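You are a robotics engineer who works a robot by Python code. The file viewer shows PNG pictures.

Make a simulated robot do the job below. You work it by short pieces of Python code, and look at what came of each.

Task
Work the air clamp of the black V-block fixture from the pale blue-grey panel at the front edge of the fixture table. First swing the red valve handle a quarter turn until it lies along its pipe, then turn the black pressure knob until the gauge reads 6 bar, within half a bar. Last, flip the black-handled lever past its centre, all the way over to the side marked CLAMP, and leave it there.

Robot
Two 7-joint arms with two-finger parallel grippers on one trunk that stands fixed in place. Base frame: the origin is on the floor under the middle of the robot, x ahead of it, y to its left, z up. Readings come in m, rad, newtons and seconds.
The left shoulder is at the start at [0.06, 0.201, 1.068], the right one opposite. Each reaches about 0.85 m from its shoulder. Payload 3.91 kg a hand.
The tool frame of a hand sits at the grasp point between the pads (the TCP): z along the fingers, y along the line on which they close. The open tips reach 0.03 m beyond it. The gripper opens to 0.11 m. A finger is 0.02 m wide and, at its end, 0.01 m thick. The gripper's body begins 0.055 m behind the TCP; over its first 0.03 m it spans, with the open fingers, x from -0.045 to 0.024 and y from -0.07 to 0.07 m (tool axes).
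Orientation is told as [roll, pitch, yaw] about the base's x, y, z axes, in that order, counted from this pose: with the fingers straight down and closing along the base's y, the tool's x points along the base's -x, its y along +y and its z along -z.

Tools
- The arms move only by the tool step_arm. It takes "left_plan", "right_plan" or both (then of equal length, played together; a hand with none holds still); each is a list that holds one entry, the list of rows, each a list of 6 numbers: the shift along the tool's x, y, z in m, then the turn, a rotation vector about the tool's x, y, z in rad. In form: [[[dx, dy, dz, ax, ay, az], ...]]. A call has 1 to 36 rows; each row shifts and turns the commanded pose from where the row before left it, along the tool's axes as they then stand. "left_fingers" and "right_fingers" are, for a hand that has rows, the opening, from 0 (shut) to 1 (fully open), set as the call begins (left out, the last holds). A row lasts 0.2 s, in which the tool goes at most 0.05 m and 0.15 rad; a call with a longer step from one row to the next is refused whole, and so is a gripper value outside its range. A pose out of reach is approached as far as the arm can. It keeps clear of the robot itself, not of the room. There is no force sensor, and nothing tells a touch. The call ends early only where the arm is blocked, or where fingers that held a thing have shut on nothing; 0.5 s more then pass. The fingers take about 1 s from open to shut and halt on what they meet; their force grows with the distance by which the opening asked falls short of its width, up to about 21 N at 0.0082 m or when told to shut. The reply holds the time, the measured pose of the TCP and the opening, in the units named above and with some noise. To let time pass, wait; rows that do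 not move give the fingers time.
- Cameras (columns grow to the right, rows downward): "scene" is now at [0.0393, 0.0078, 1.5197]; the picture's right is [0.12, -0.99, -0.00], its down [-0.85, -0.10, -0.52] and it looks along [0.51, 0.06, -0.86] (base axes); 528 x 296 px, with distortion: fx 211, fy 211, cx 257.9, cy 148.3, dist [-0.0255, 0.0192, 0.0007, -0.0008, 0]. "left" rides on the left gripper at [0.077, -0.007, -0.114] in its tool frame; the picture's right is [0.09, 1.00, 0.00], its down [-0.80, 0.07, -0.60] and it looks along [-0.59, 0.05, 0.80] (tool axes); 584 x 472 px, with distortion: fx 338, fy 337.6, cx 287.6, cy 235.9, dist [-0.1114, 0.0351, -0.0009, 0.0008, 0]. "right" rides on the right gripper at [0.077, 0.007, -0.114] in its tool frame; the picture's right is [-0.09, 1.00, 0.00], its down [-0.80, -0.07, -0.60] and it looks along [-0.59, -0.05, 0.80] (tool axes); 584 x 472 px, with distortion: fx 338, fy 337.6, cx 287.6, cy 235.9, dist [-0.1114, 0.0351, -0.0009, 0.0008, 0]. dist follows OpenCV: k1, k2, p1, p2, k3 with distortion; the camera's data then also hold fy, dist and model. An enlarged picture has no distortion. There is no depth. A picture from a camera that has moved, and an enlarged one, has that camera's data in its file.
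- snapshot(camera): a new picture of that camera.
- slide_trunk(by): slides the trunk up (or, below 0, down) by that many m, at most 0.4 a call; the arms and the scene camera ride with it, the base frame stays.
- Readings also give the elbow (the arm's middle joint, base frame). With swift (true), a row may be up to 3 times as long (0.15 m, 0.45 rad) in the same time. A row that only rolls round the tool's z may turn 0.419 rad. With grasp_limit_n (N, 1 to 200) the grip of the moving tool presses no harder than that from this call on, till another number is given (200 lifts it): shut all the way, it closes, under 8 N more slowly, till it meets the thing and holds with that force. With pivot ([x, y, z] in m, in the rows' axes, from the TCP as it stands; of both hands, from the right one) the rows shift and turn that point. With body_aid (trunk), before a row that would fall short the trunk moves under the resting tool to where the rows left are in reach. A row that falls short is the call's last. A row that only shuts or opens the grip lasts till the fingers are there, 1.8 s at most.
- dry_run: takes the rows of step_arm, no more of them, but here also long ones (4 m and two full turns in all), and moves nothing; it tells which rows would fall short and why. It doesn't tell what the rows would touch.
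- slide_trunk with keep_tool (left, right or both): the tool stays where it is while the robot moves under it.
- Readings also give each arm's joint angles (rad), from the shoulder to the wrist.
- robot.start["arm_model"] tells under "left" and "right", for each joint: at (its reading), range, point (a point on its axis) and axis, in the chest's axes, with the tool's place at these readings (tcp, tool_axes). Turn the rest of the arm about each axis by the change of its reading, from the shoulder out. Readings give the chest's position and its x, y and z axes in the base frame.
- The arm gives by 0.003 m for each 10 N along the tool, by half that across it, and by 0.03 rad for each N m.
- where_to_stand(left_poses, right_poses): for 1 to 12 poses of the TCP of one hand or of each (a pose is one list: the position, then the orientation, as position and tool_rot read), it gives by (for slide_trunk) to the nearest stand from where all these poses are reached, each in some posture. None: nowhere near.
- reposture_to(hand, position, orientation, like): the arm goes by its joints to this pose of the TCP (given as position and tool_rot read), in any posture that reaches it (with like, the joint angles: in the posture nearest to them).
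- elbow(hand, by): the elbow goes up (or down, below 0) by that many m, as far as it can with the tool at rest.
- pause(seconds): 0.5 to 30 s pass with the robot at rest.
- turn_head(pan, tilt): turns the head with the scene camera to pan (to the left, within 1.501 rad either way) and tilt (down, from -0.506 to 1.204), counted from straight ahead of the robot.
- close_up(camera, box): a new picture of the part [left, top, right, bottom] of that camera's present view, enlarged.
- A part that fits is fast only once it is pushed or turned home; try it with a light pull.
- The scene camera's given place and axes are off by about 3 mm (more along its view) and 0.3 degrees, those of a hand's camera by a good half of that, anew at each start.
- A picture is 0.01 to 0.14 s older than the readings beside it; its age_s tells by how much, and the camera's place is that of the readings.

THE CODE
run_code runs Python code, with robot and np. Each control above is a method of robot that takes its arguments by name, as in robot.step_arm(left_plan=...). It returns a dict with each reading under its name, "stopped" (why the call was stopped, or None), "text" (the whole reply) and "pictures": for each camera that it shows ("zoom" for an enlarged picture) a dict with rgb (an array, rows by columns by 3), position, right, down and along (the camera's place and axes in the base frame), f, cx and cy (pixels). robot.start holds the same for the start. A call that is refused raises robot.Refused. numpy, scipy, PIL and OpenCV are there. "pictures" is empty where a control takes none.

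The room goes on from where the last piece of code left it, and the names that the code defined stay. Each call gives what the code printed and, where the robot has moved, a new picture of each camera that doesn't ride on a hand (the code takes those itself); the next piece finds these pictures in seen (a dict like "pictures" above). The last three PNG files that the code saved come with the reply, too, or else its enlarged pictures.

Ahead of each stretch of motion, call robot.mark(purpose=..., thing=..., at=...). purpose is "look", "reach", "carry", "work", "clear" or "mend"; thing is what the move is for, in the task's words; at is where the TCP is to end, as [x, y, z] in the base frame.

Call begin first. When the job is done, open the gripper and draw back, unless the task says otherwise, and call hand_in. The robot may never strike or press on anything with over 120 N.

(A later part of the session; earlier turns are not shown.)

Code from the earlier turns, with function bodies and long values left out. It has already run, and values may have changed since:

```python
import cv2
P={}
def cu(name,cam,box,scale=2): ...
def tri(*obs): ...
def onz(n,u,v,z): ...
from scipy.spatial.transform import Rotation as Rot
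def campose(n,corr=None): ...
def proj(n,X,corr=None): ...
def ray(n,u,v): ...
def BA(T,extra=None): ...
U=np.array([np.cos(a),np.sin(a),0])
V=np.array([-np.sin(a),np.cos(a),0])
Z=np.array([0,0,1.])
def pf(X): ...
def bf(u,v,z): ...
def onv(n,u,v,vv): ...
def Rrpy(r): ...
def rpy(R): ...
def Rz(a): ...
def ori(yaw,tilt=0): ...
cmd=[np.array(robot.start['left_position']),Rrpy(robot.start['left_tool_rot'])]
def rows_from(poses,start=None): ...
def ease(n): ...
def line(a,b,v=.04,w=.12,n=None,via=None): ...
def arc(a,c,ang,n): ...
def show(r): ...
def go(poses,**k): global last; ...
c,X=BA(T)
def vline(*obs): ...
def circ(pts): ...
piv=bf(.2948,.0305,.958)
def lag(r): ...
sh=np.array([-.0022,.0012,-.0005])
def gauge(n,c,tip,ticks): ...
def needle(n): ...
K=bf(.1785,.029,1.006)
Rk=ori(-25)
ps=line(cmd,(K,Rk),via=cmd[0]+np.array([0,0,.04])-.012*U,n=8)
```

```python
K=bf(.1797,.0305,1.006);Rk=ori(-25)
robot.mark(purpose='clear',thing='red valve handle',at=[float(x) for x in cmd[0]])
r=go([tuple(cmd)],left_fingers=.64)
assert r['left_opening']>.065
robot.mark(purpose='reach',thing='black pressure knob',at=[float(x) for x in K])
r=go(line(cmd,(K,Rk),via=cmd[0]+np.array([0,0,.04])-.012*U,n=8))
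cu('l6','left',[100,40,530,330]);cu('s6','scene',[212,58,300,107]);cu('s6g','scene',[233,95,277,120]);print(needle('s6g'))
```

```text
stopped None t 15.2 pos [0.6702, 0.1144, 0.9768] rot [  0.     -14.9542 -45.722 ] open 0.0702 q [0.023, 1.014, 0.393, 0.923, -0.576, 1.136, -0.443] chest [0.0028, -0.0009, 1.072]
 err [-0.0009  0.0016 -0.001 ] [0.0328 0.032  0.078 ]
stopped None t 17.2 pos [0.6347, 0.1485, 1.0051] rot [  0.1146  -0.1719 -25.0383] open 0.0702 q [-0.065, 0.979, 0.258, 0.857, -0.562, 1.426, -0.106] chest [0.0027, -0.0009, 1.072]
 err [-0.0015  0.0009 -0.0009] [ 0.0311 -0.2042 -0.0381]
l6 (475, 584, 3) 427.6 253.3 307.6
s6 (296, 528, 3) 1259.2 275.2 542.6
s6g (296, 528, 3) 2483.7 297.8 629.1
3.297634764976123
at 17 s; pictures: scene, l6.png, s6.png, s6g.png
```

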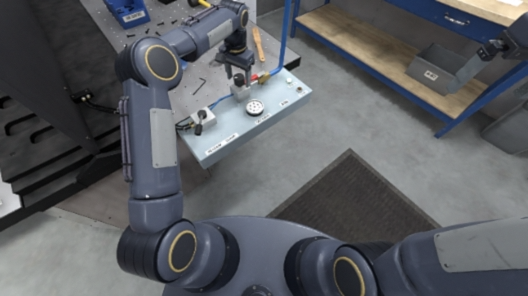

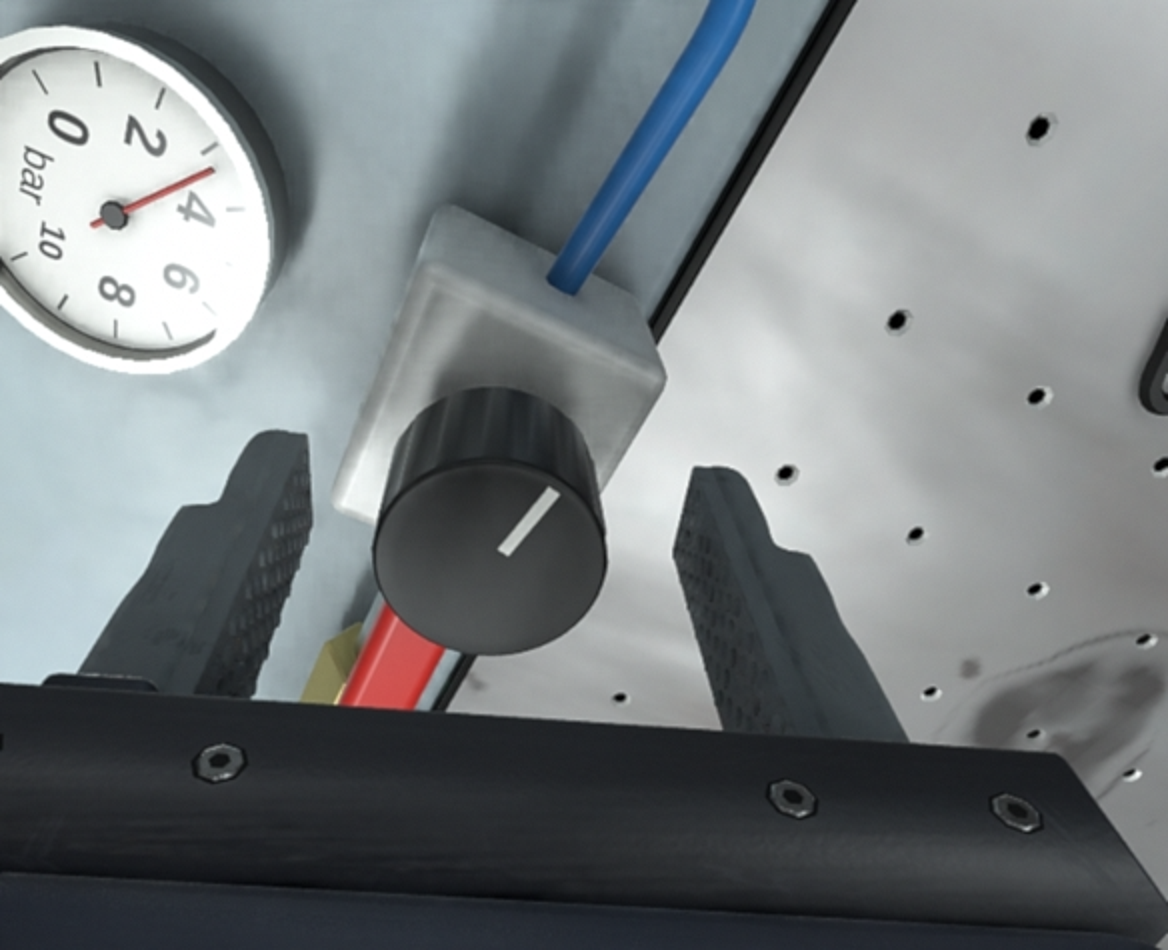

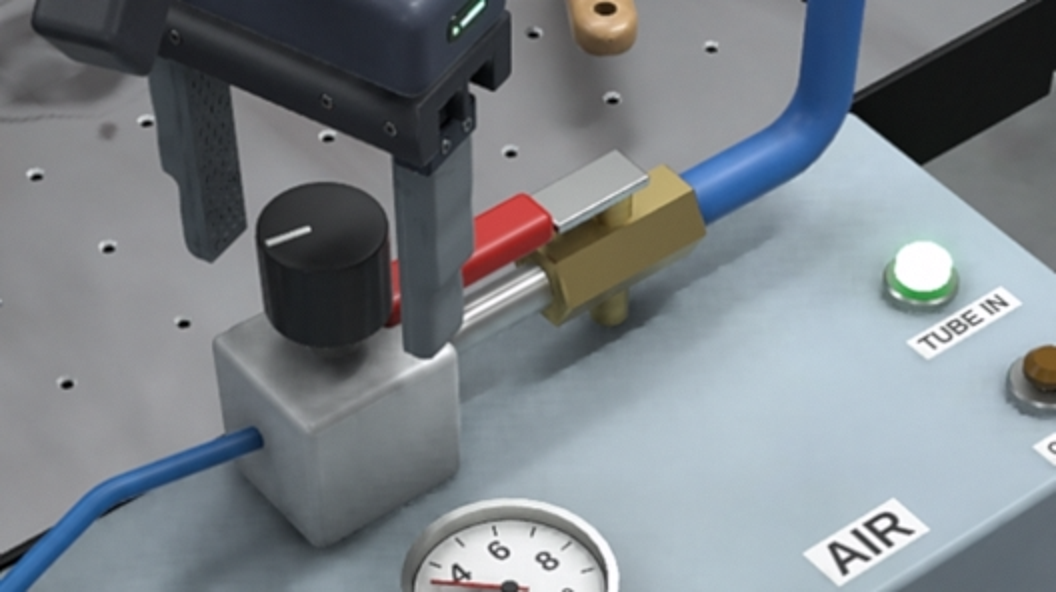

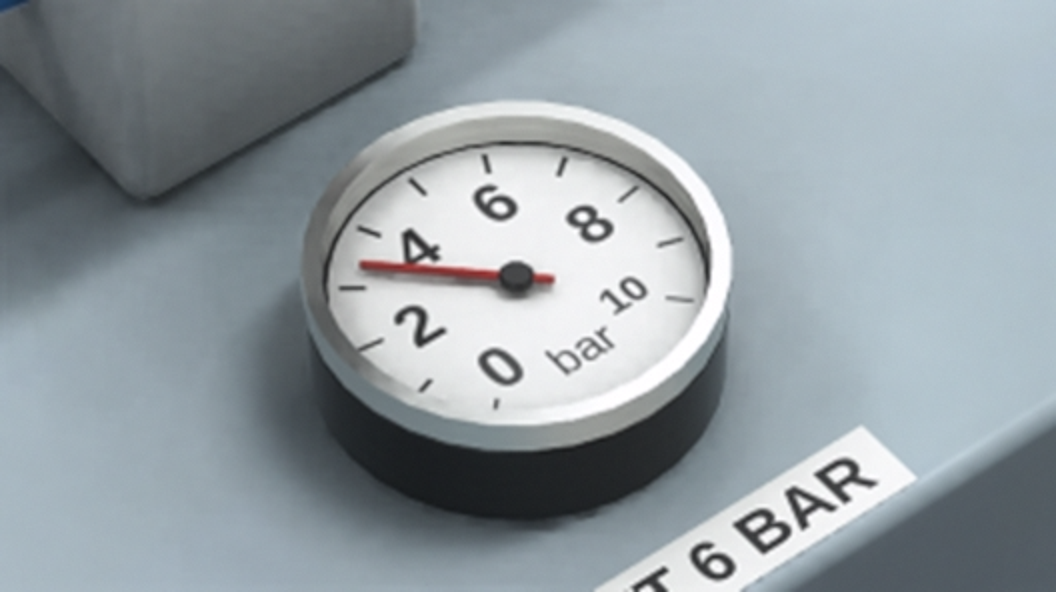

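```python
c6,r6=circ([pf(onz('l6',u,v,1.0)) for u,v in[(373,550),(400,617),(490,655),(570,628),(607,560),(580,492),(490,460),(405,485)]])
off=c6-pf(r['left_position'])[:2];print(c6,r6,off)
assert np.linalg.norm(off)<.004
r=go([tuple(cmd)],left_fingers=0)
assert .034<r['left_opening']<.043
robot.mark(purpose='work',thing='black pressure knob',at=[float(x) for x in K])
r=go(arc(cmd,K,np.radians(-40),7))
cu('l7','left',[100,40,530,330]);cu('s7','scene',[212,58,300,107]);cu('s7g','scene',[233,95,277,120]);print(needle('s7g'))
```

```text
[0.1792 0.0288] 0.019741183776495006 [ 0.0012 -0.0012]
stopped None t 18.4 pos [0.6353, 0.1482, 1.0043] rot [  0.       0.1146 -25.0956] open 0.0395 q [-0.065, 0.979, 0.258, 0.857, -0.562, 1.429, -0.106] chest [0.0027, -0.0011, 1.0719]
 err [-0.0009  0.0006 -0.0017] [ 0.0485  0.1038 -0.0956]
stopped None t 20.1 pos [0.6355, 0.1484, 1.0043] rot [ -0.0573   0.1719 -64.8015] open 0.0395 q [-0.014, 0.997, 0.389, 0.859, -0.67, 1.456, -0.757] chest [0.0025, -0.0009, 1.0717]
 err [-0.0007  0.0008 -0.0017] [0.1314 0.1248 0.1986]
l7 (475, 584, 3) 427.6 253.3 307.6
s7 (296, 528, 3) 1259.2 275.2 542.6
s7g (296, 528, 3) 2483.7 297.8 629.1
4.546686091893715
at 21 s; pictures: scene, l7.png, s7.png, s7g.png
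```

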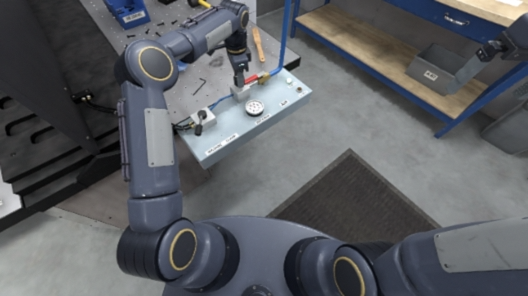

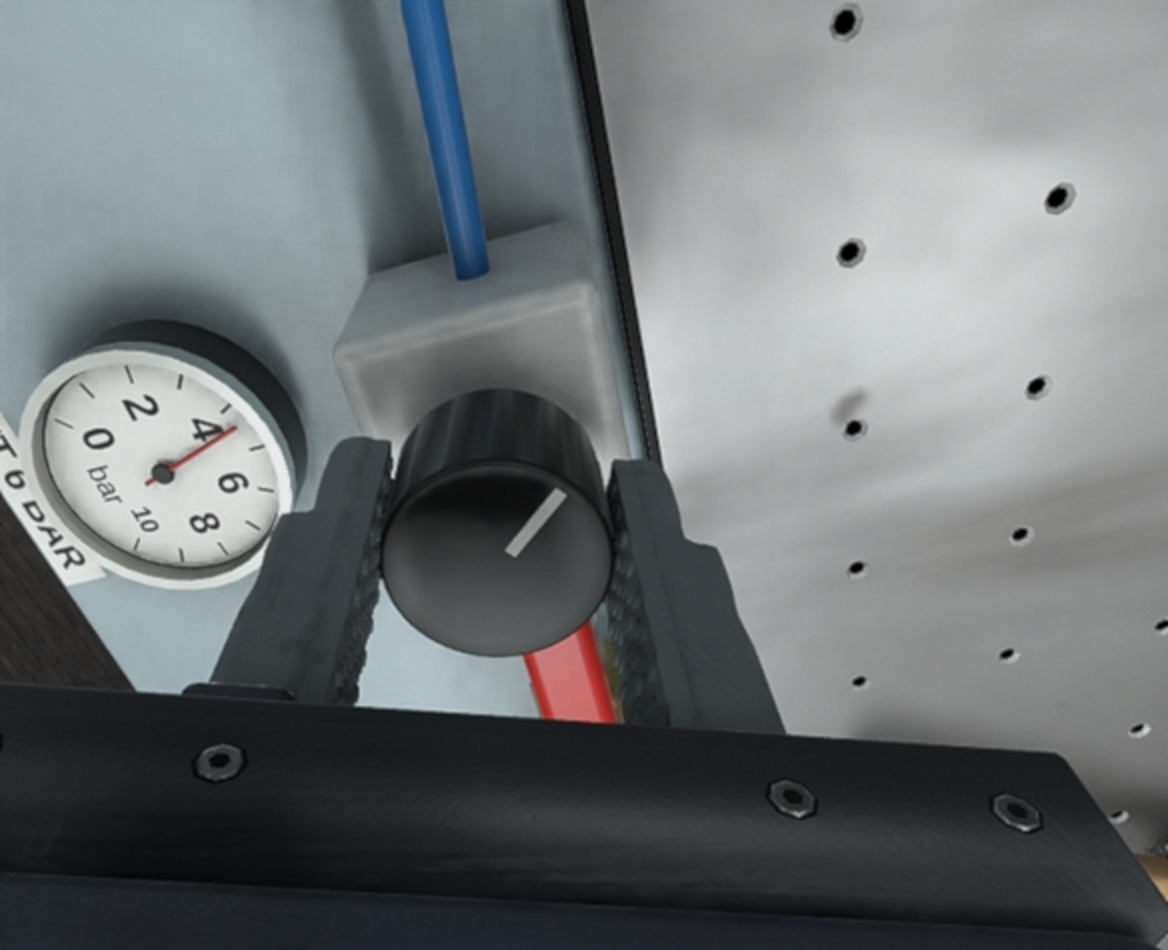

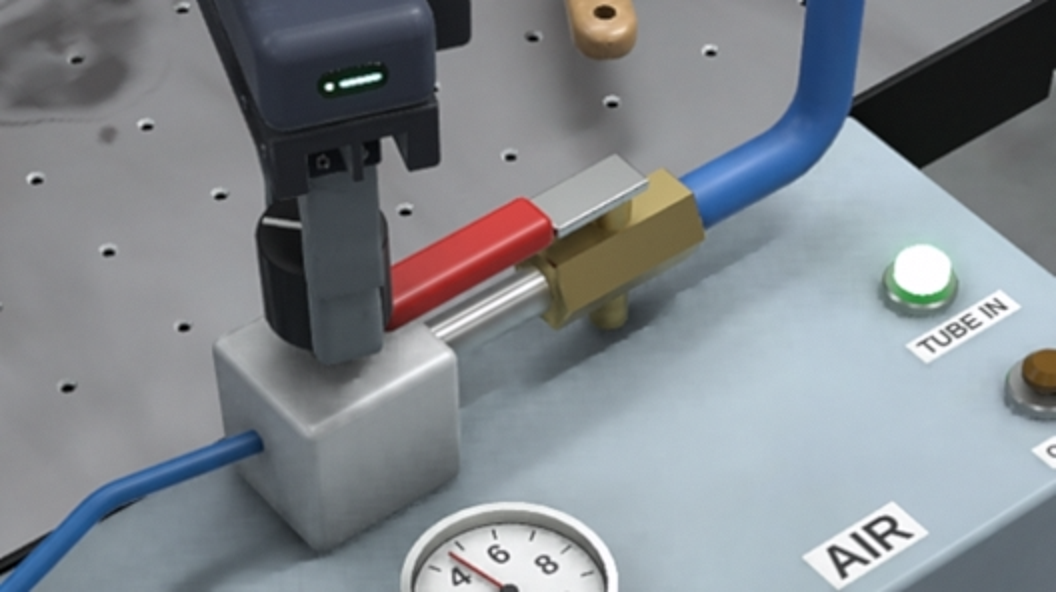

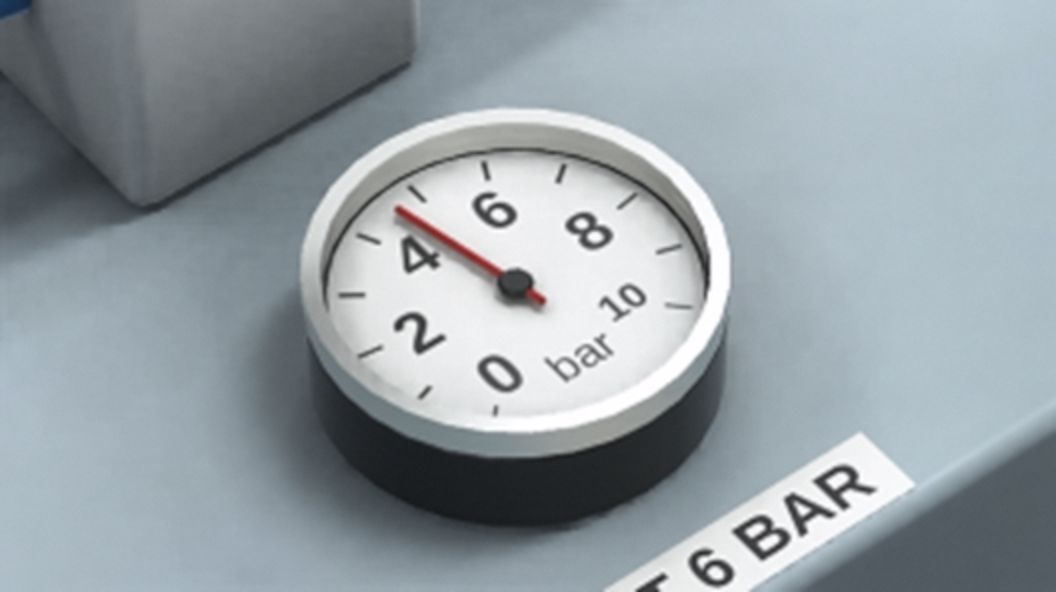

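```python
r=go(arc(cmd,K,np.radians(-43),7))
cu('l8','left',[20,40,530,350]);cu('s8','scene',[180,50,320,140]);cu('s8g','scene',[233,95,277,120]);print(needle('s8g'))
```

```text
stopped None t 22.7 pos [0.635, 0.1473, 1.0055] rot [   0.        0.1146 -107.8307] open 0.0395 q [0.021, 1.009, 0.482, 0.859, -0.747, 1.477, -1.482] chest [0.0025, -0.0009, 1.0717]
 err [-0.0012 -0.0003 -0.0005] [ 0.109  -0.0352  0.1693]
l8 (475, 584, 3) 356.9 307.9 280.0
s8 (296, 528, 3) 688.4 289.7 323.2
s8g (296, 528, 3) 2483.7 297.8 629.1
5.969599067476817
at 24 s; pictures: scene, l8.png, s8.png, s8g.png
```

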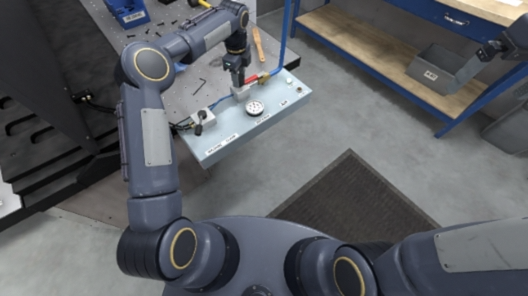

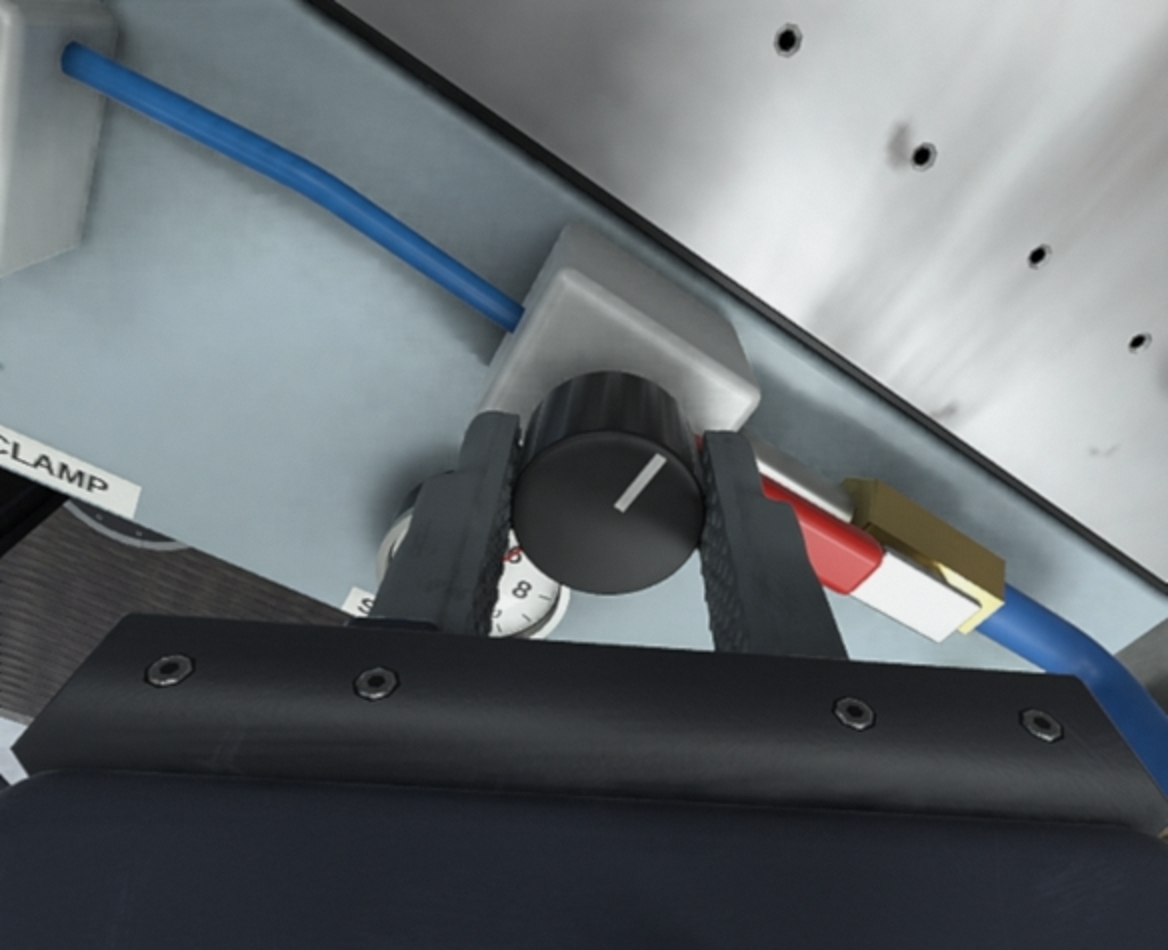

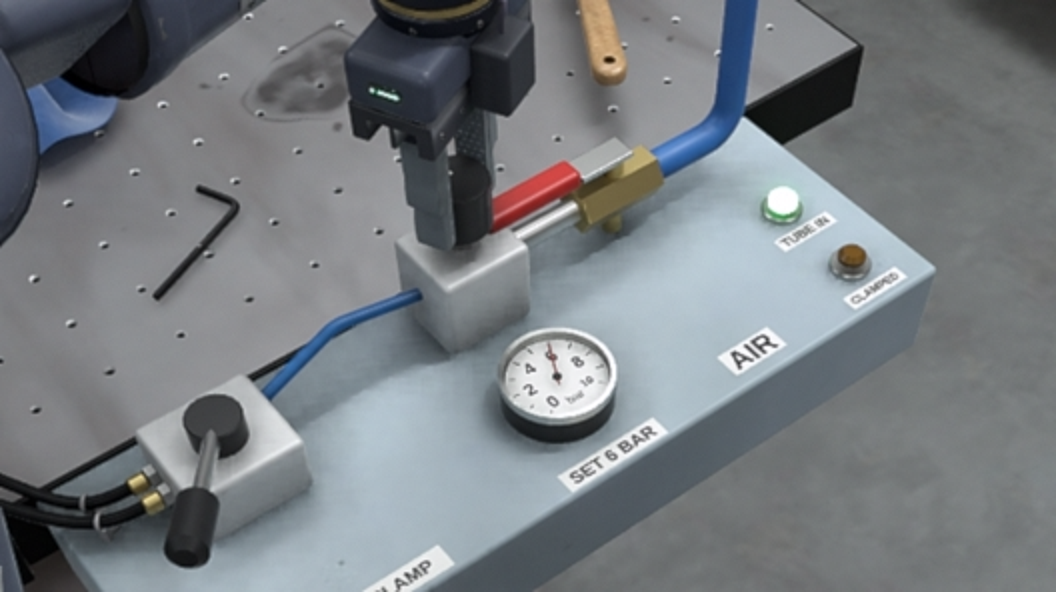

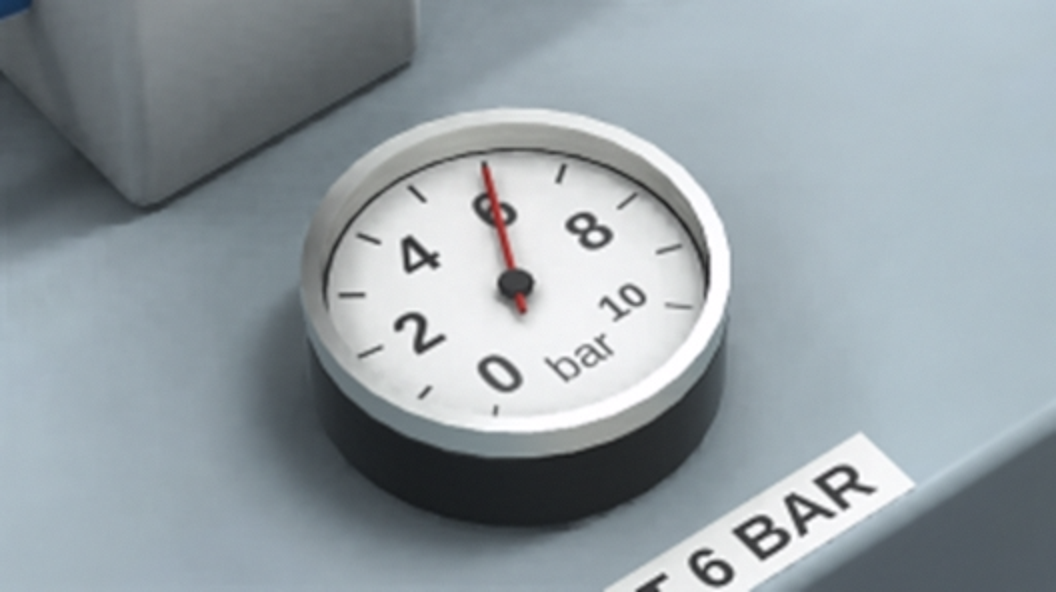

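```python
hub=bf(-.001,.0005,0)
def ldir(a): a=np.radians(a);return np.sin(a)*U-np.cos(a)*V
GL=hub+.080*ldir(-35)+Z*.987
for yaw in(-170.1,9.9):
    RL=ori(yaw)
    up=(K+Z*.05,cmd[1]);preL=(GL+Z*.06,RL)
    ps=[up]+line(up,preL,n=10)+[(GL,RL)]+arc((GL,RL),hub,np.radians(72),10)
    print(yaw,robot.dry_run(left_plan=[rows_from(ps)])['text'])
print(GL,r['left_elbow'])
cu('s_left','scene',[0,0,260,220]);cu('s8g','scene',[233,95,277,120]);print(needle('s8g'))
```

```text
-170.1 every row is in reach
9.9 every row is in reach
[0.4086 0.2407 0.987 ] [0.3446, 0.2709, 1.2362]
s_left (296, 528, 3) 281.7 360.0 199.8
s8g (296, 528, 3) 2483.7 297.8 629.1
5.969364463132285
at 24 s; pictures: scene, s_left.png, s8g.png
```

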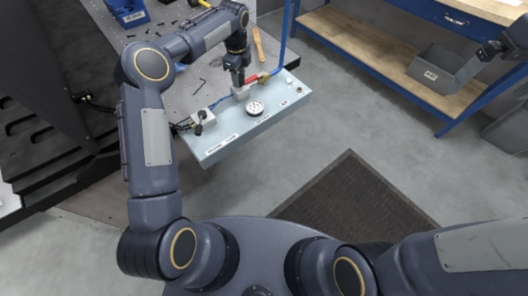

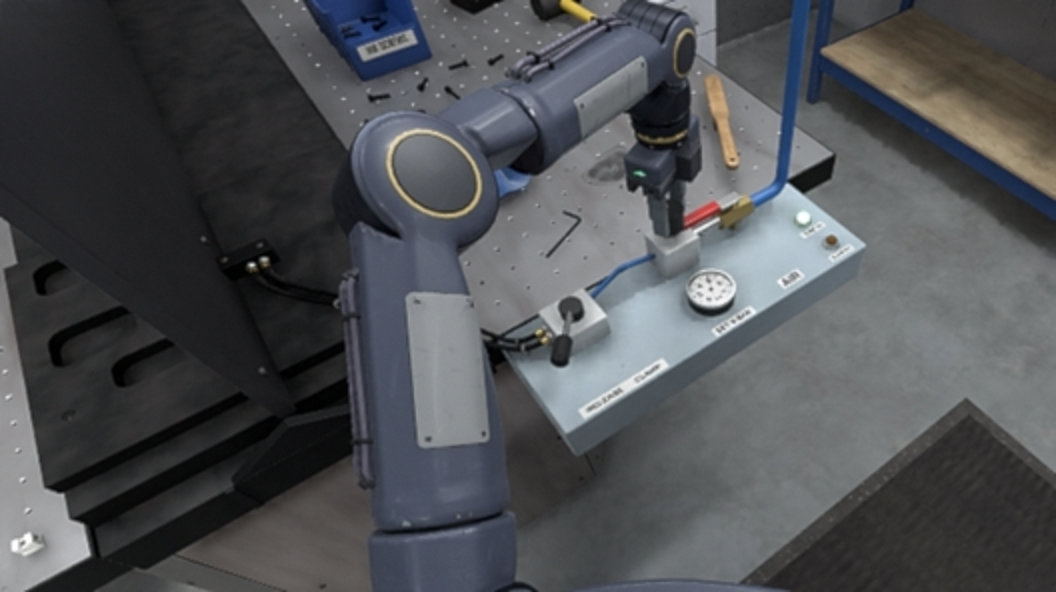

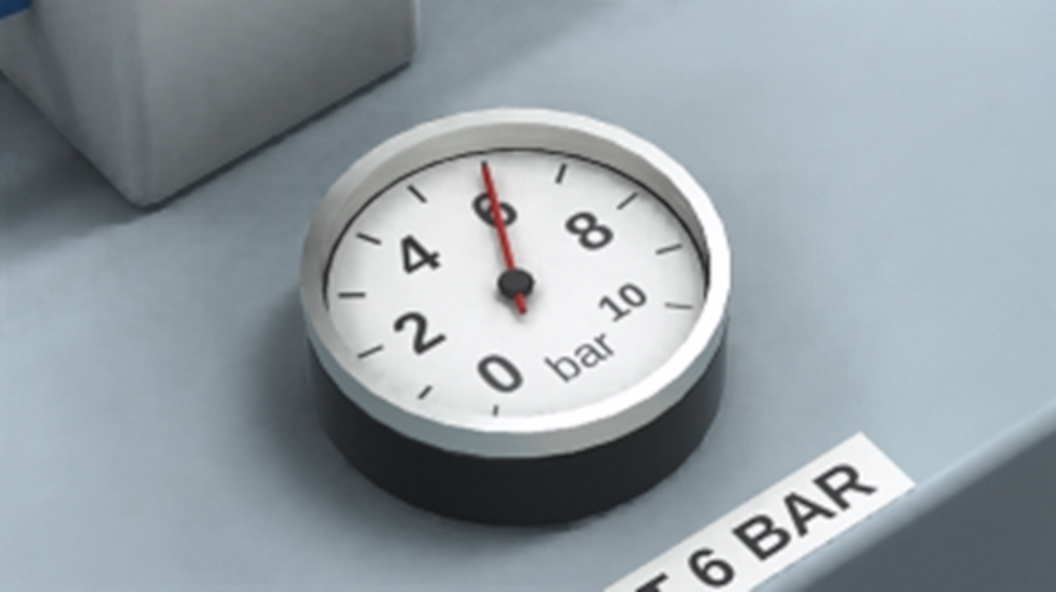

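```python
for z in(.9,.95,1.0,1.05):
    c_=onz('s_left',290,415,z);print(z,c_,pf(c_),'side',pf(onz('s_left',350,140,z)),'front',pf(onz('s_left',50,490,z)),'table',pf(onz('s_left',90,560,z)))
# lever handle geometry
print(pf(tri(('s_lever',478,325),('l_lever',505,405))[0]),pf(X['lever tip']))
for (a,b) in(((404,185),(543,170)),((438,402),(566,385))):
    for z in(.968,.976): print(z,pf(onz('l_lever',*a,z)),pf(onz('l_lever',*b,z)),np.linalg.norm(onz('l_lever',*a,z)-onz('l_lever',*b,z)))
```

```text
0.9 [0.3179 0.5855 0.9   ] [-0.3552  0.1141  0.9   ] side [-0.1004  0.6201  0.9   ] front [-0.6063  0.1829  0.9   ] table [-0.5832  0.0616  0.9   ]
0.95 [0.2953 0.5389 0.95  ] [-0.3381  0.0652  0.95  ] side [-0.1039  0.5305  0.95  ] front [-0.569   0.1285  0.95  ] table [-0.5478  0.017   0.95  ]
1.0 [0.2727 0.4923 1.    ] [-0.3211  0.0163  1.    ] side [-0.1073  0.4408  1.    ] front [-0.5317  0.0741  1.    ] table [-0.5123 -0.0277  1.    ]
1.05 [0.2502 0.4458 1.05  ] [-0.304  -0.0325  1.05  ] side [-0.1108  0.3512  1.05  ] front [-0.4944  0.0197  1.05  ] table [-0.4769 -0.0723  1.05  ]
[-0.0374 -0.0507  0.972 ] [-0.0612 -0.0845  0.9778]
0.968 [-0.0476 -0.0856  0.968 ] [-0.0659 -0.0732  0.968 ] 0.022094720296051622
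0.976 [-0.0492 -0.0863  0.976 ] [-0.0671 -0.0742  0.976 ] 0.021590989377557917
0.968 [-0.0292 -0.0575  0.968 ] [-0.0475 -0.0459  0.968 ] 0.021669349720064457
0.976 [-0.0312 -0.0589  0.976 ] [-0.049  -0.0475  0.976 ] 0.021175316698084923
at 24 s; pictures: none, as the robot has not moved
```

```python
RL=ori(9.9);preL=(GL+Z*.042,RL)
robot.mark(purpose='clear',thing='black pressure knob',at=[float(x) for x in K])
r=go([tuple(cmd)],left_fingers=.58)
assert r['left_opening']>.06
B=[cmd[0],cmd[0]+Z*.115,preL[0]+Z*.055,preL[0]]
n=17;ps=[]
for s in ease(n):
    p=(1-s)**3*B[0]+3*s*(1-s)**2*B[1]+3*s*s*(1-s)*B[2]+s**3*B[3]
    ps.append(p)
t=np.arange(1,n+1)/n;w=.6*t+.4*(3*t*t-2*t**3)
ps=[(p,ori(-108+117.9*s)) for p,s in zip(ps,w)]
for p,_ in ps[:5]: print(p-K)
robot.mark(purpose='reach',thing='black-handled lever',at=[float(x) for x in GL])
r=go(ps);print(r['left_elbow'])
cu('l9','left',[100,40,530,330]);cu('s9','scene',[160,60,320,170]);cu('s9g','scene',[233,95,277,120]);print(needle('s9g'))
```

```text
stopped None t 24.4 pos [0.6347, 0.1479, 1.0051] rot [   0.        0.1146 -107.8307] open 0.0634 q [0.019, 1.009, 0.482, 0.855, -0.747, 1.478, -1.484] chest [0.0025, -0.0008, 1.0717]
 err [-0.0015  0.0003 -0.0009] [ 0.109  -0.0352  0.1693]
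[-0.0005  0.0002  0.009 ]
[-0.0028  0.0012  0.0208]
[-0.0084  0.0034  0.0339]
[-0.0182  0.0074  0.0468]
[-0.0327  0.0134  0.0582]
stopped None t 28.3 pos [0.4073, 0.2417, 1.0272] rot [ 0.0573  0.     10.2559] open 0.0634 q [0.117, 0.243, 0.195, 1.883, -0.452, 1.091, 0.478] chest [0.0014, -0.0006, 1.0734]
 err [-0.0013  0.001  -0.0018] [0.0564 0.01   0.3559]
[0.1394, 0.3218, 1.3703]
l9 (475, 584, 3) 427.6 253.3 307.6
s9 (296, 528, 3) 564.2 312.0 237.8
s9g (296, 528, 3) 2483.7 297.8 629.1
6.0381732194646816
at 28 s; pictures: scene, l9.png, s9.png, s9g.png
```

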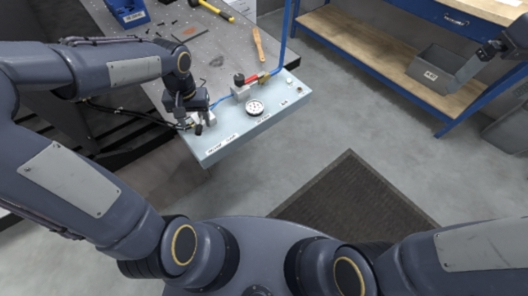

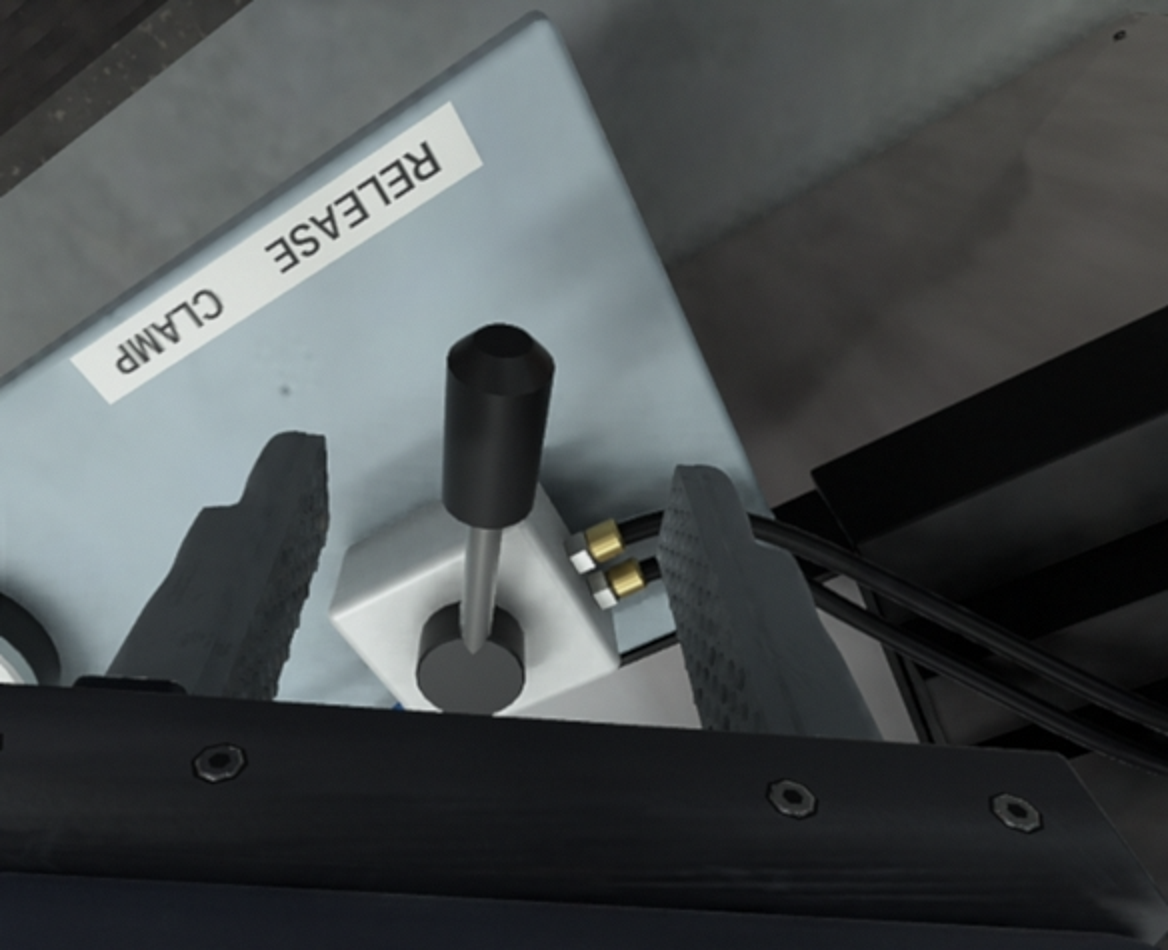

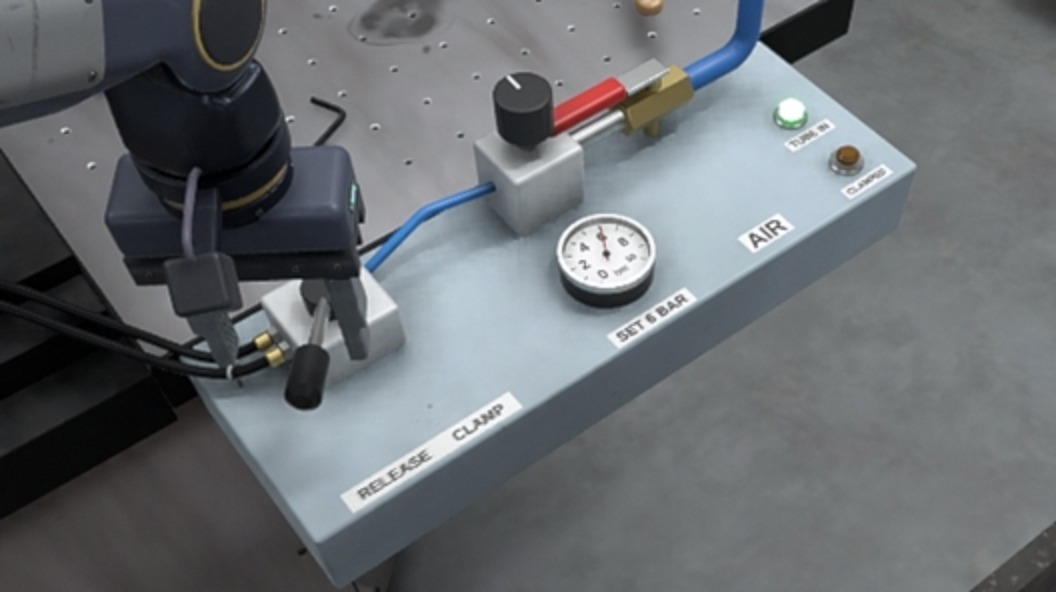

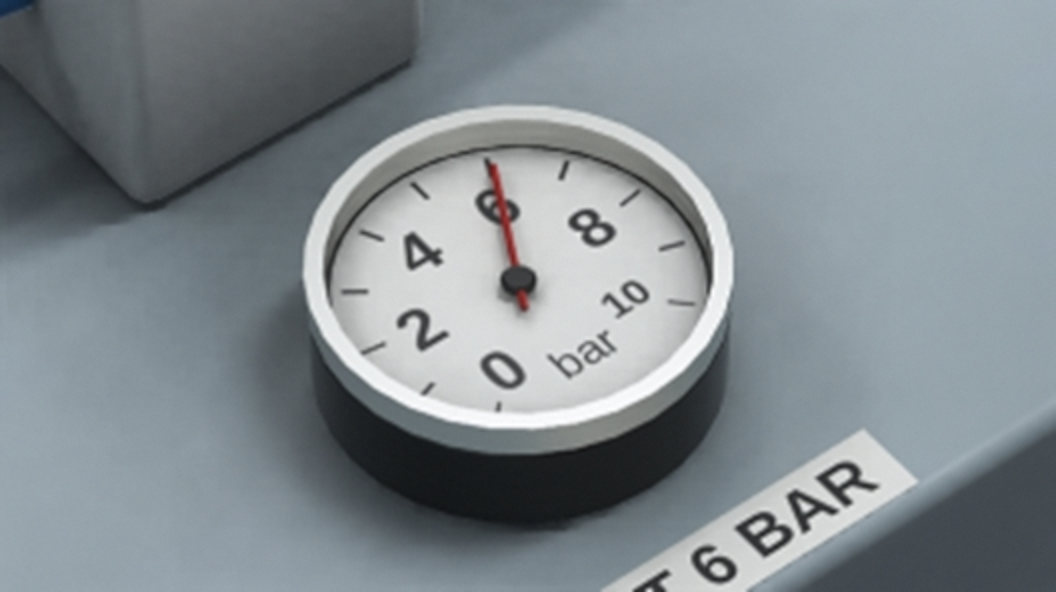

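```python
hc,hr=circ([pf(onz('l9',u,v,.9575)) for u,v in[(416,672),(430,703),(470,716),(510,704),(525,675),(508,648),(435,645)]])
tip=pf(tri(('l9',501,341),('s_lever',457,440))[0])
print(hc,hr,tip,np.degrees(np.arctan2(tip[0]-hc[0],hc[1]-tip[1])))
assert np.linalg.norm(hc-[-.001,.0005])<.004 and abs(tip[2]-.978)<.005
hub=bf(*(.5*hc+.5*np.array([-.001,.0005])),0)+np.array([.0007,-.0005,0])
GL=hub+.080*ldir(-35)+Z*.988
r=go(line(cmd,(GL,RL),n=4))
r=go([tuple(cmd)],left_fingers=0)
assert .017<r['left_opening']<.025
cu('l10','left',[100,40,530,330])
ps=arc(cmd,hub,np.radians(70),12)
robot.mark(purpose='work',thing='black-handled lever',at=[float(x) for x in ps[-1][0]])
r=go(ps)
cu('l11','left',[100,40,530,330]);cu('s11','scene',[160,60,320,170])
```

```text
[0.0004 0.0007] 0.015499893414331632 [-0.0605 -0.0864  0.9804] -35.023378708141344
stopped None t 29.6 pos [0.4083, 0.2409, 0.9874] rot [ 0.1719  0.     10.0268] open 0.0634 q [0.127, 0.312, 0.169, 1.939, -0.497, 0.969, 0.511] chest [0.0014, -0.0006, 1.0734]
 err [-0.0016  0.0011 -0.0006] [0.1693 0.0297 0.1268]
stopped None t 30.5 pos [0.4083, 0.2411, 0.9878] rot [ 0.2292  0.2292 10.0841] open 0.0218 q [0.126, 0.314, 0.169, 1.937, -0.497, 0.972, 0.511] chest [0.0015, -0.0006, 1.0734]
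 err [-0.0016  0.0013 -0.0002] [0.1859 0.2655 0.1836]
l10 (475, 584, 3) 427.6 253.3 307.6
stopped None t 33.3 pos [0.4743, 0.1747, 0.9868] rot [ 0.0573 -0.0573 79.9276] open 0.0218 q [-0.157, 0.522, 0.003, 1.698, -0.412, 1.021, 1.791] chest [0.0017, -0.0011, 1.0734]
 err [-0.0004 -0.0001 -0.0012] [0.0664 0.0464 0.0276]
l11 (475, 584, 3) 427.6 253.3 307.6
s11 (296, 528, 3) 564.2 312.0 237.8
at 33 s; pictures: scene, l10.png, l11.png, s11.png
```

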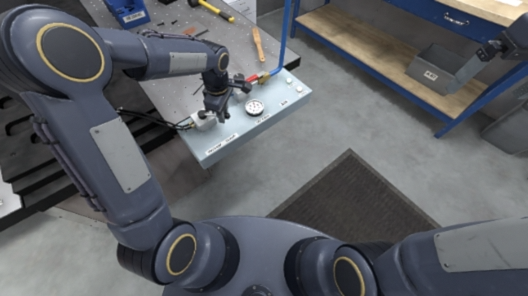

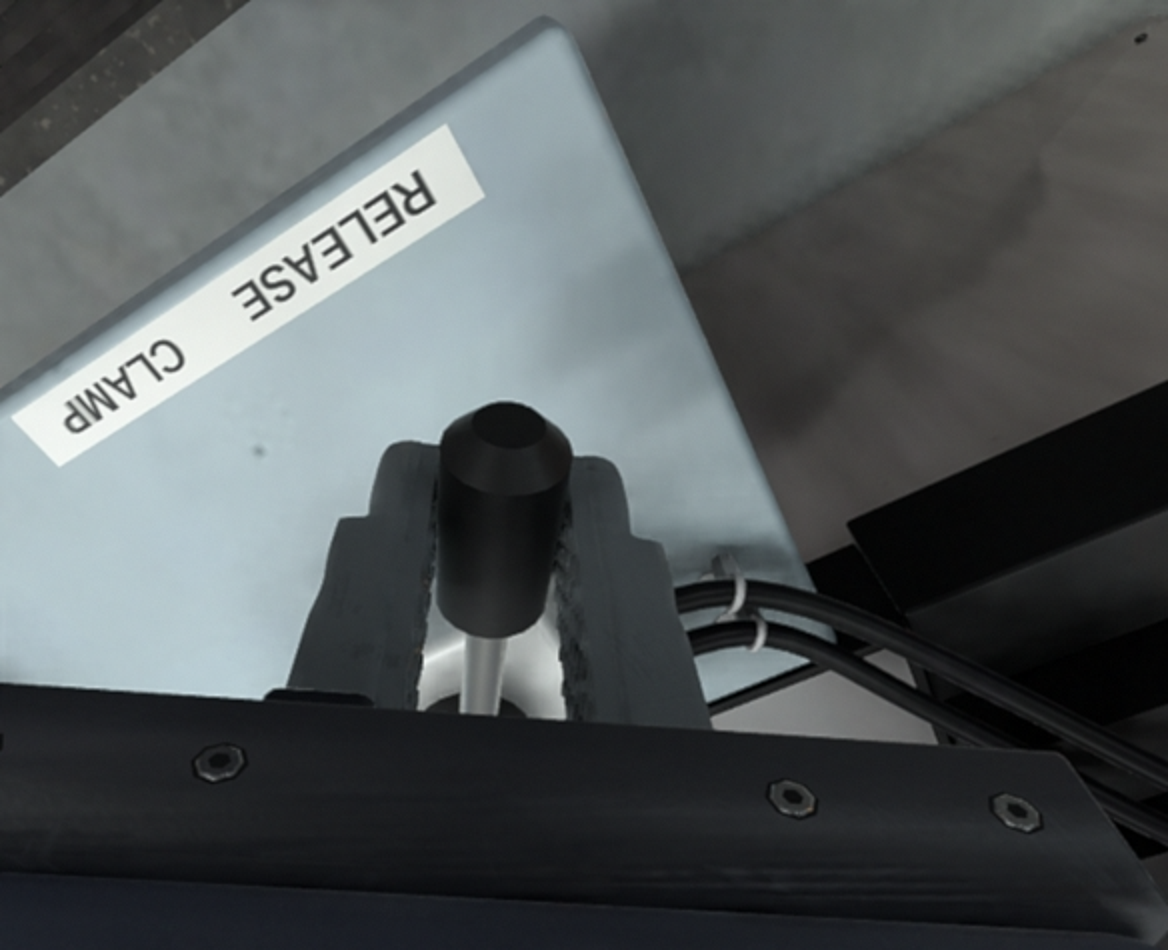

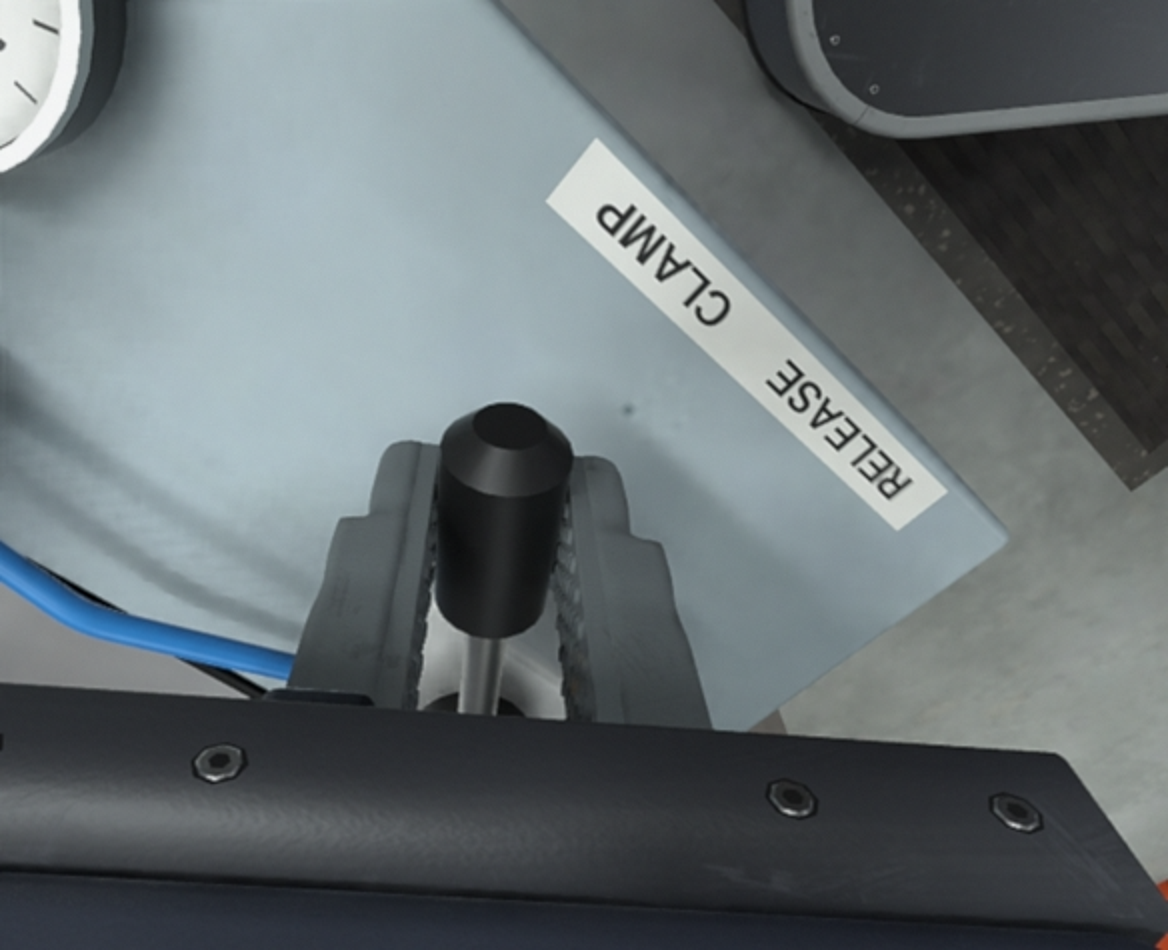

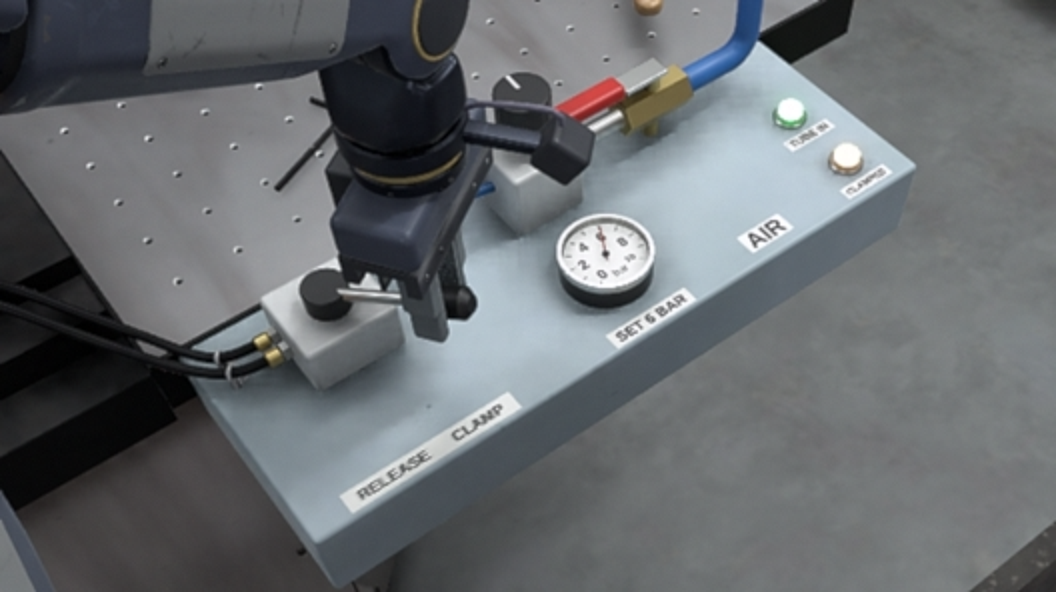

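```python
r=go(arc(cmd,hub,np.radians(2),2))
cu('l12','left',[100,40,530,330]);cu('s12','scene',[160,60,320,170])
```

```text
stopped None t 34.0 pos [0.4748, 0.1747, 0.9868] rot [ 0.2865 -0.0573 80.7298] open 0.0218 q [-0.161, 0.527, 0.0, 1.691, -0.408, 1.025, 1.801] chest [0.001, -0.001, 1.0734]
 err [-0.0026  0.0004 -0.0012] [ 0.0999  0.2745 -1.1701]
l12 (475, 584, 3) 427.6 253.3 307.6
s12 (296, 528, 3) 564.2 312.0 237.8
at 34 s; pictures: scene, l12.png, s12.png
```

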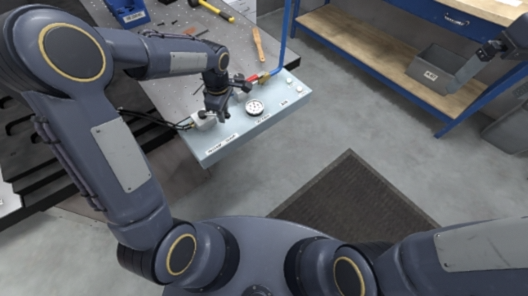

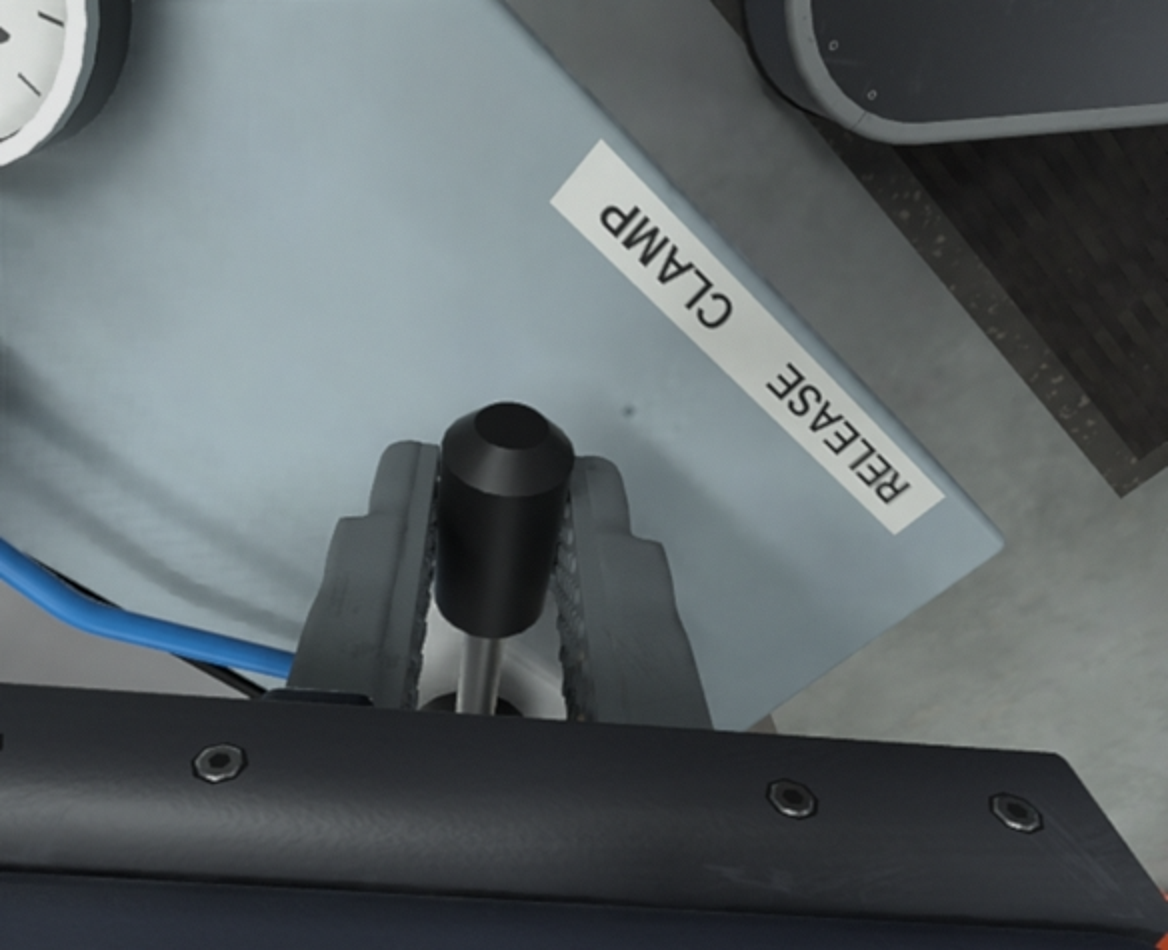

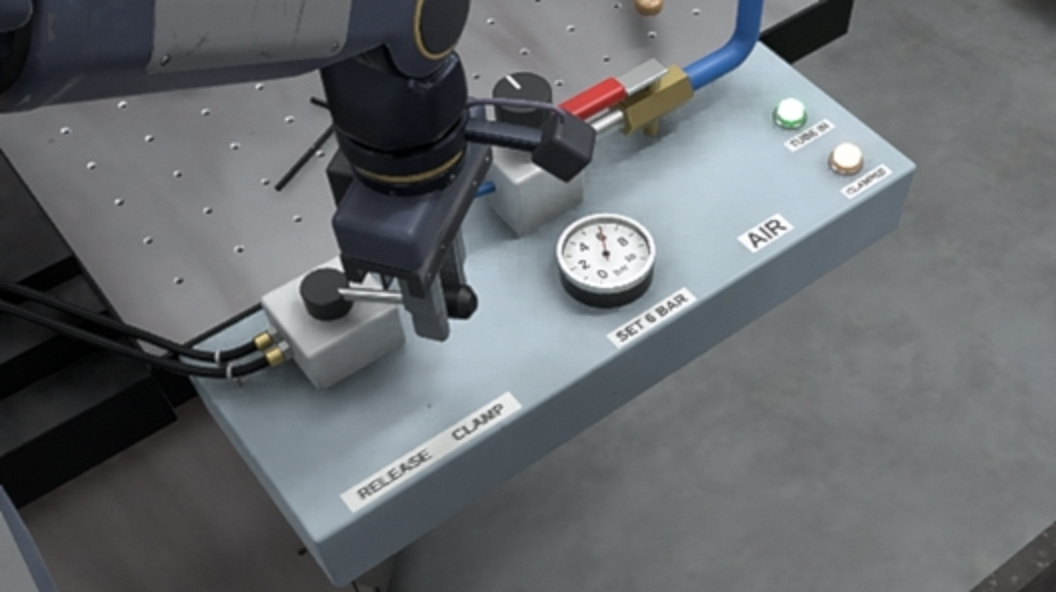

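```python
E=np.array([.43,.20,1.15])
robot.mark(purpose='clear',thing='black-handled lever',at=[float(x) for x in E])
r=go([tuple(cmd)],left_fingers=.55)
assert r['left_opening']>.05
r=go(line(cmd,(E,cmd[1]),via=cmd[0]+Z*.10,n=7),left_fingers=1)
cu('s13','scene',[160,60,320,170]);cu('s13v','scene',[222,58,310,107]);cu('s13g','scene',[233,95,277,120]);print(needle('s13g'))
```

```text
stopped None t 35.0 pos [0.4745, 0.1752, 0.9871] rot [ 0.1719 -0.1719 81.933 ] open 0.0607 q [-0.162, 0.529, -0.005, 1.689, -0.407, 1.021, 1.82] chest [0.0018, -0.0008, 1.0734]
 err [-0.0029  0.0009 -0.0009] [0.1943 0.146  0.0332]
stopped None t 36.9 pos [0.4281, 0.1996, 1.1501] rot [ 0.2292 -0.1719 81.933 ] open 0.1101 q [-0.246, 0.222, 0.021, 1.559, -0.346, 1.466, 1.754] chest [0.0015, -0.0008, 1.0734]
 err [-0.0019 -0.0004  0.0001] [0.2024 0.2027 0.0333]
s13 (296, 528, 3) 564.2 312.0 237.8
s13v (296, 528, 3) 1259.2 214.8 542.6
s13g (296, 528, 3) 2483.7 297.8 629.1
6.042013000199999
at 37 s; pictures: scene, s13.png, s13v.png, s13g.png
```

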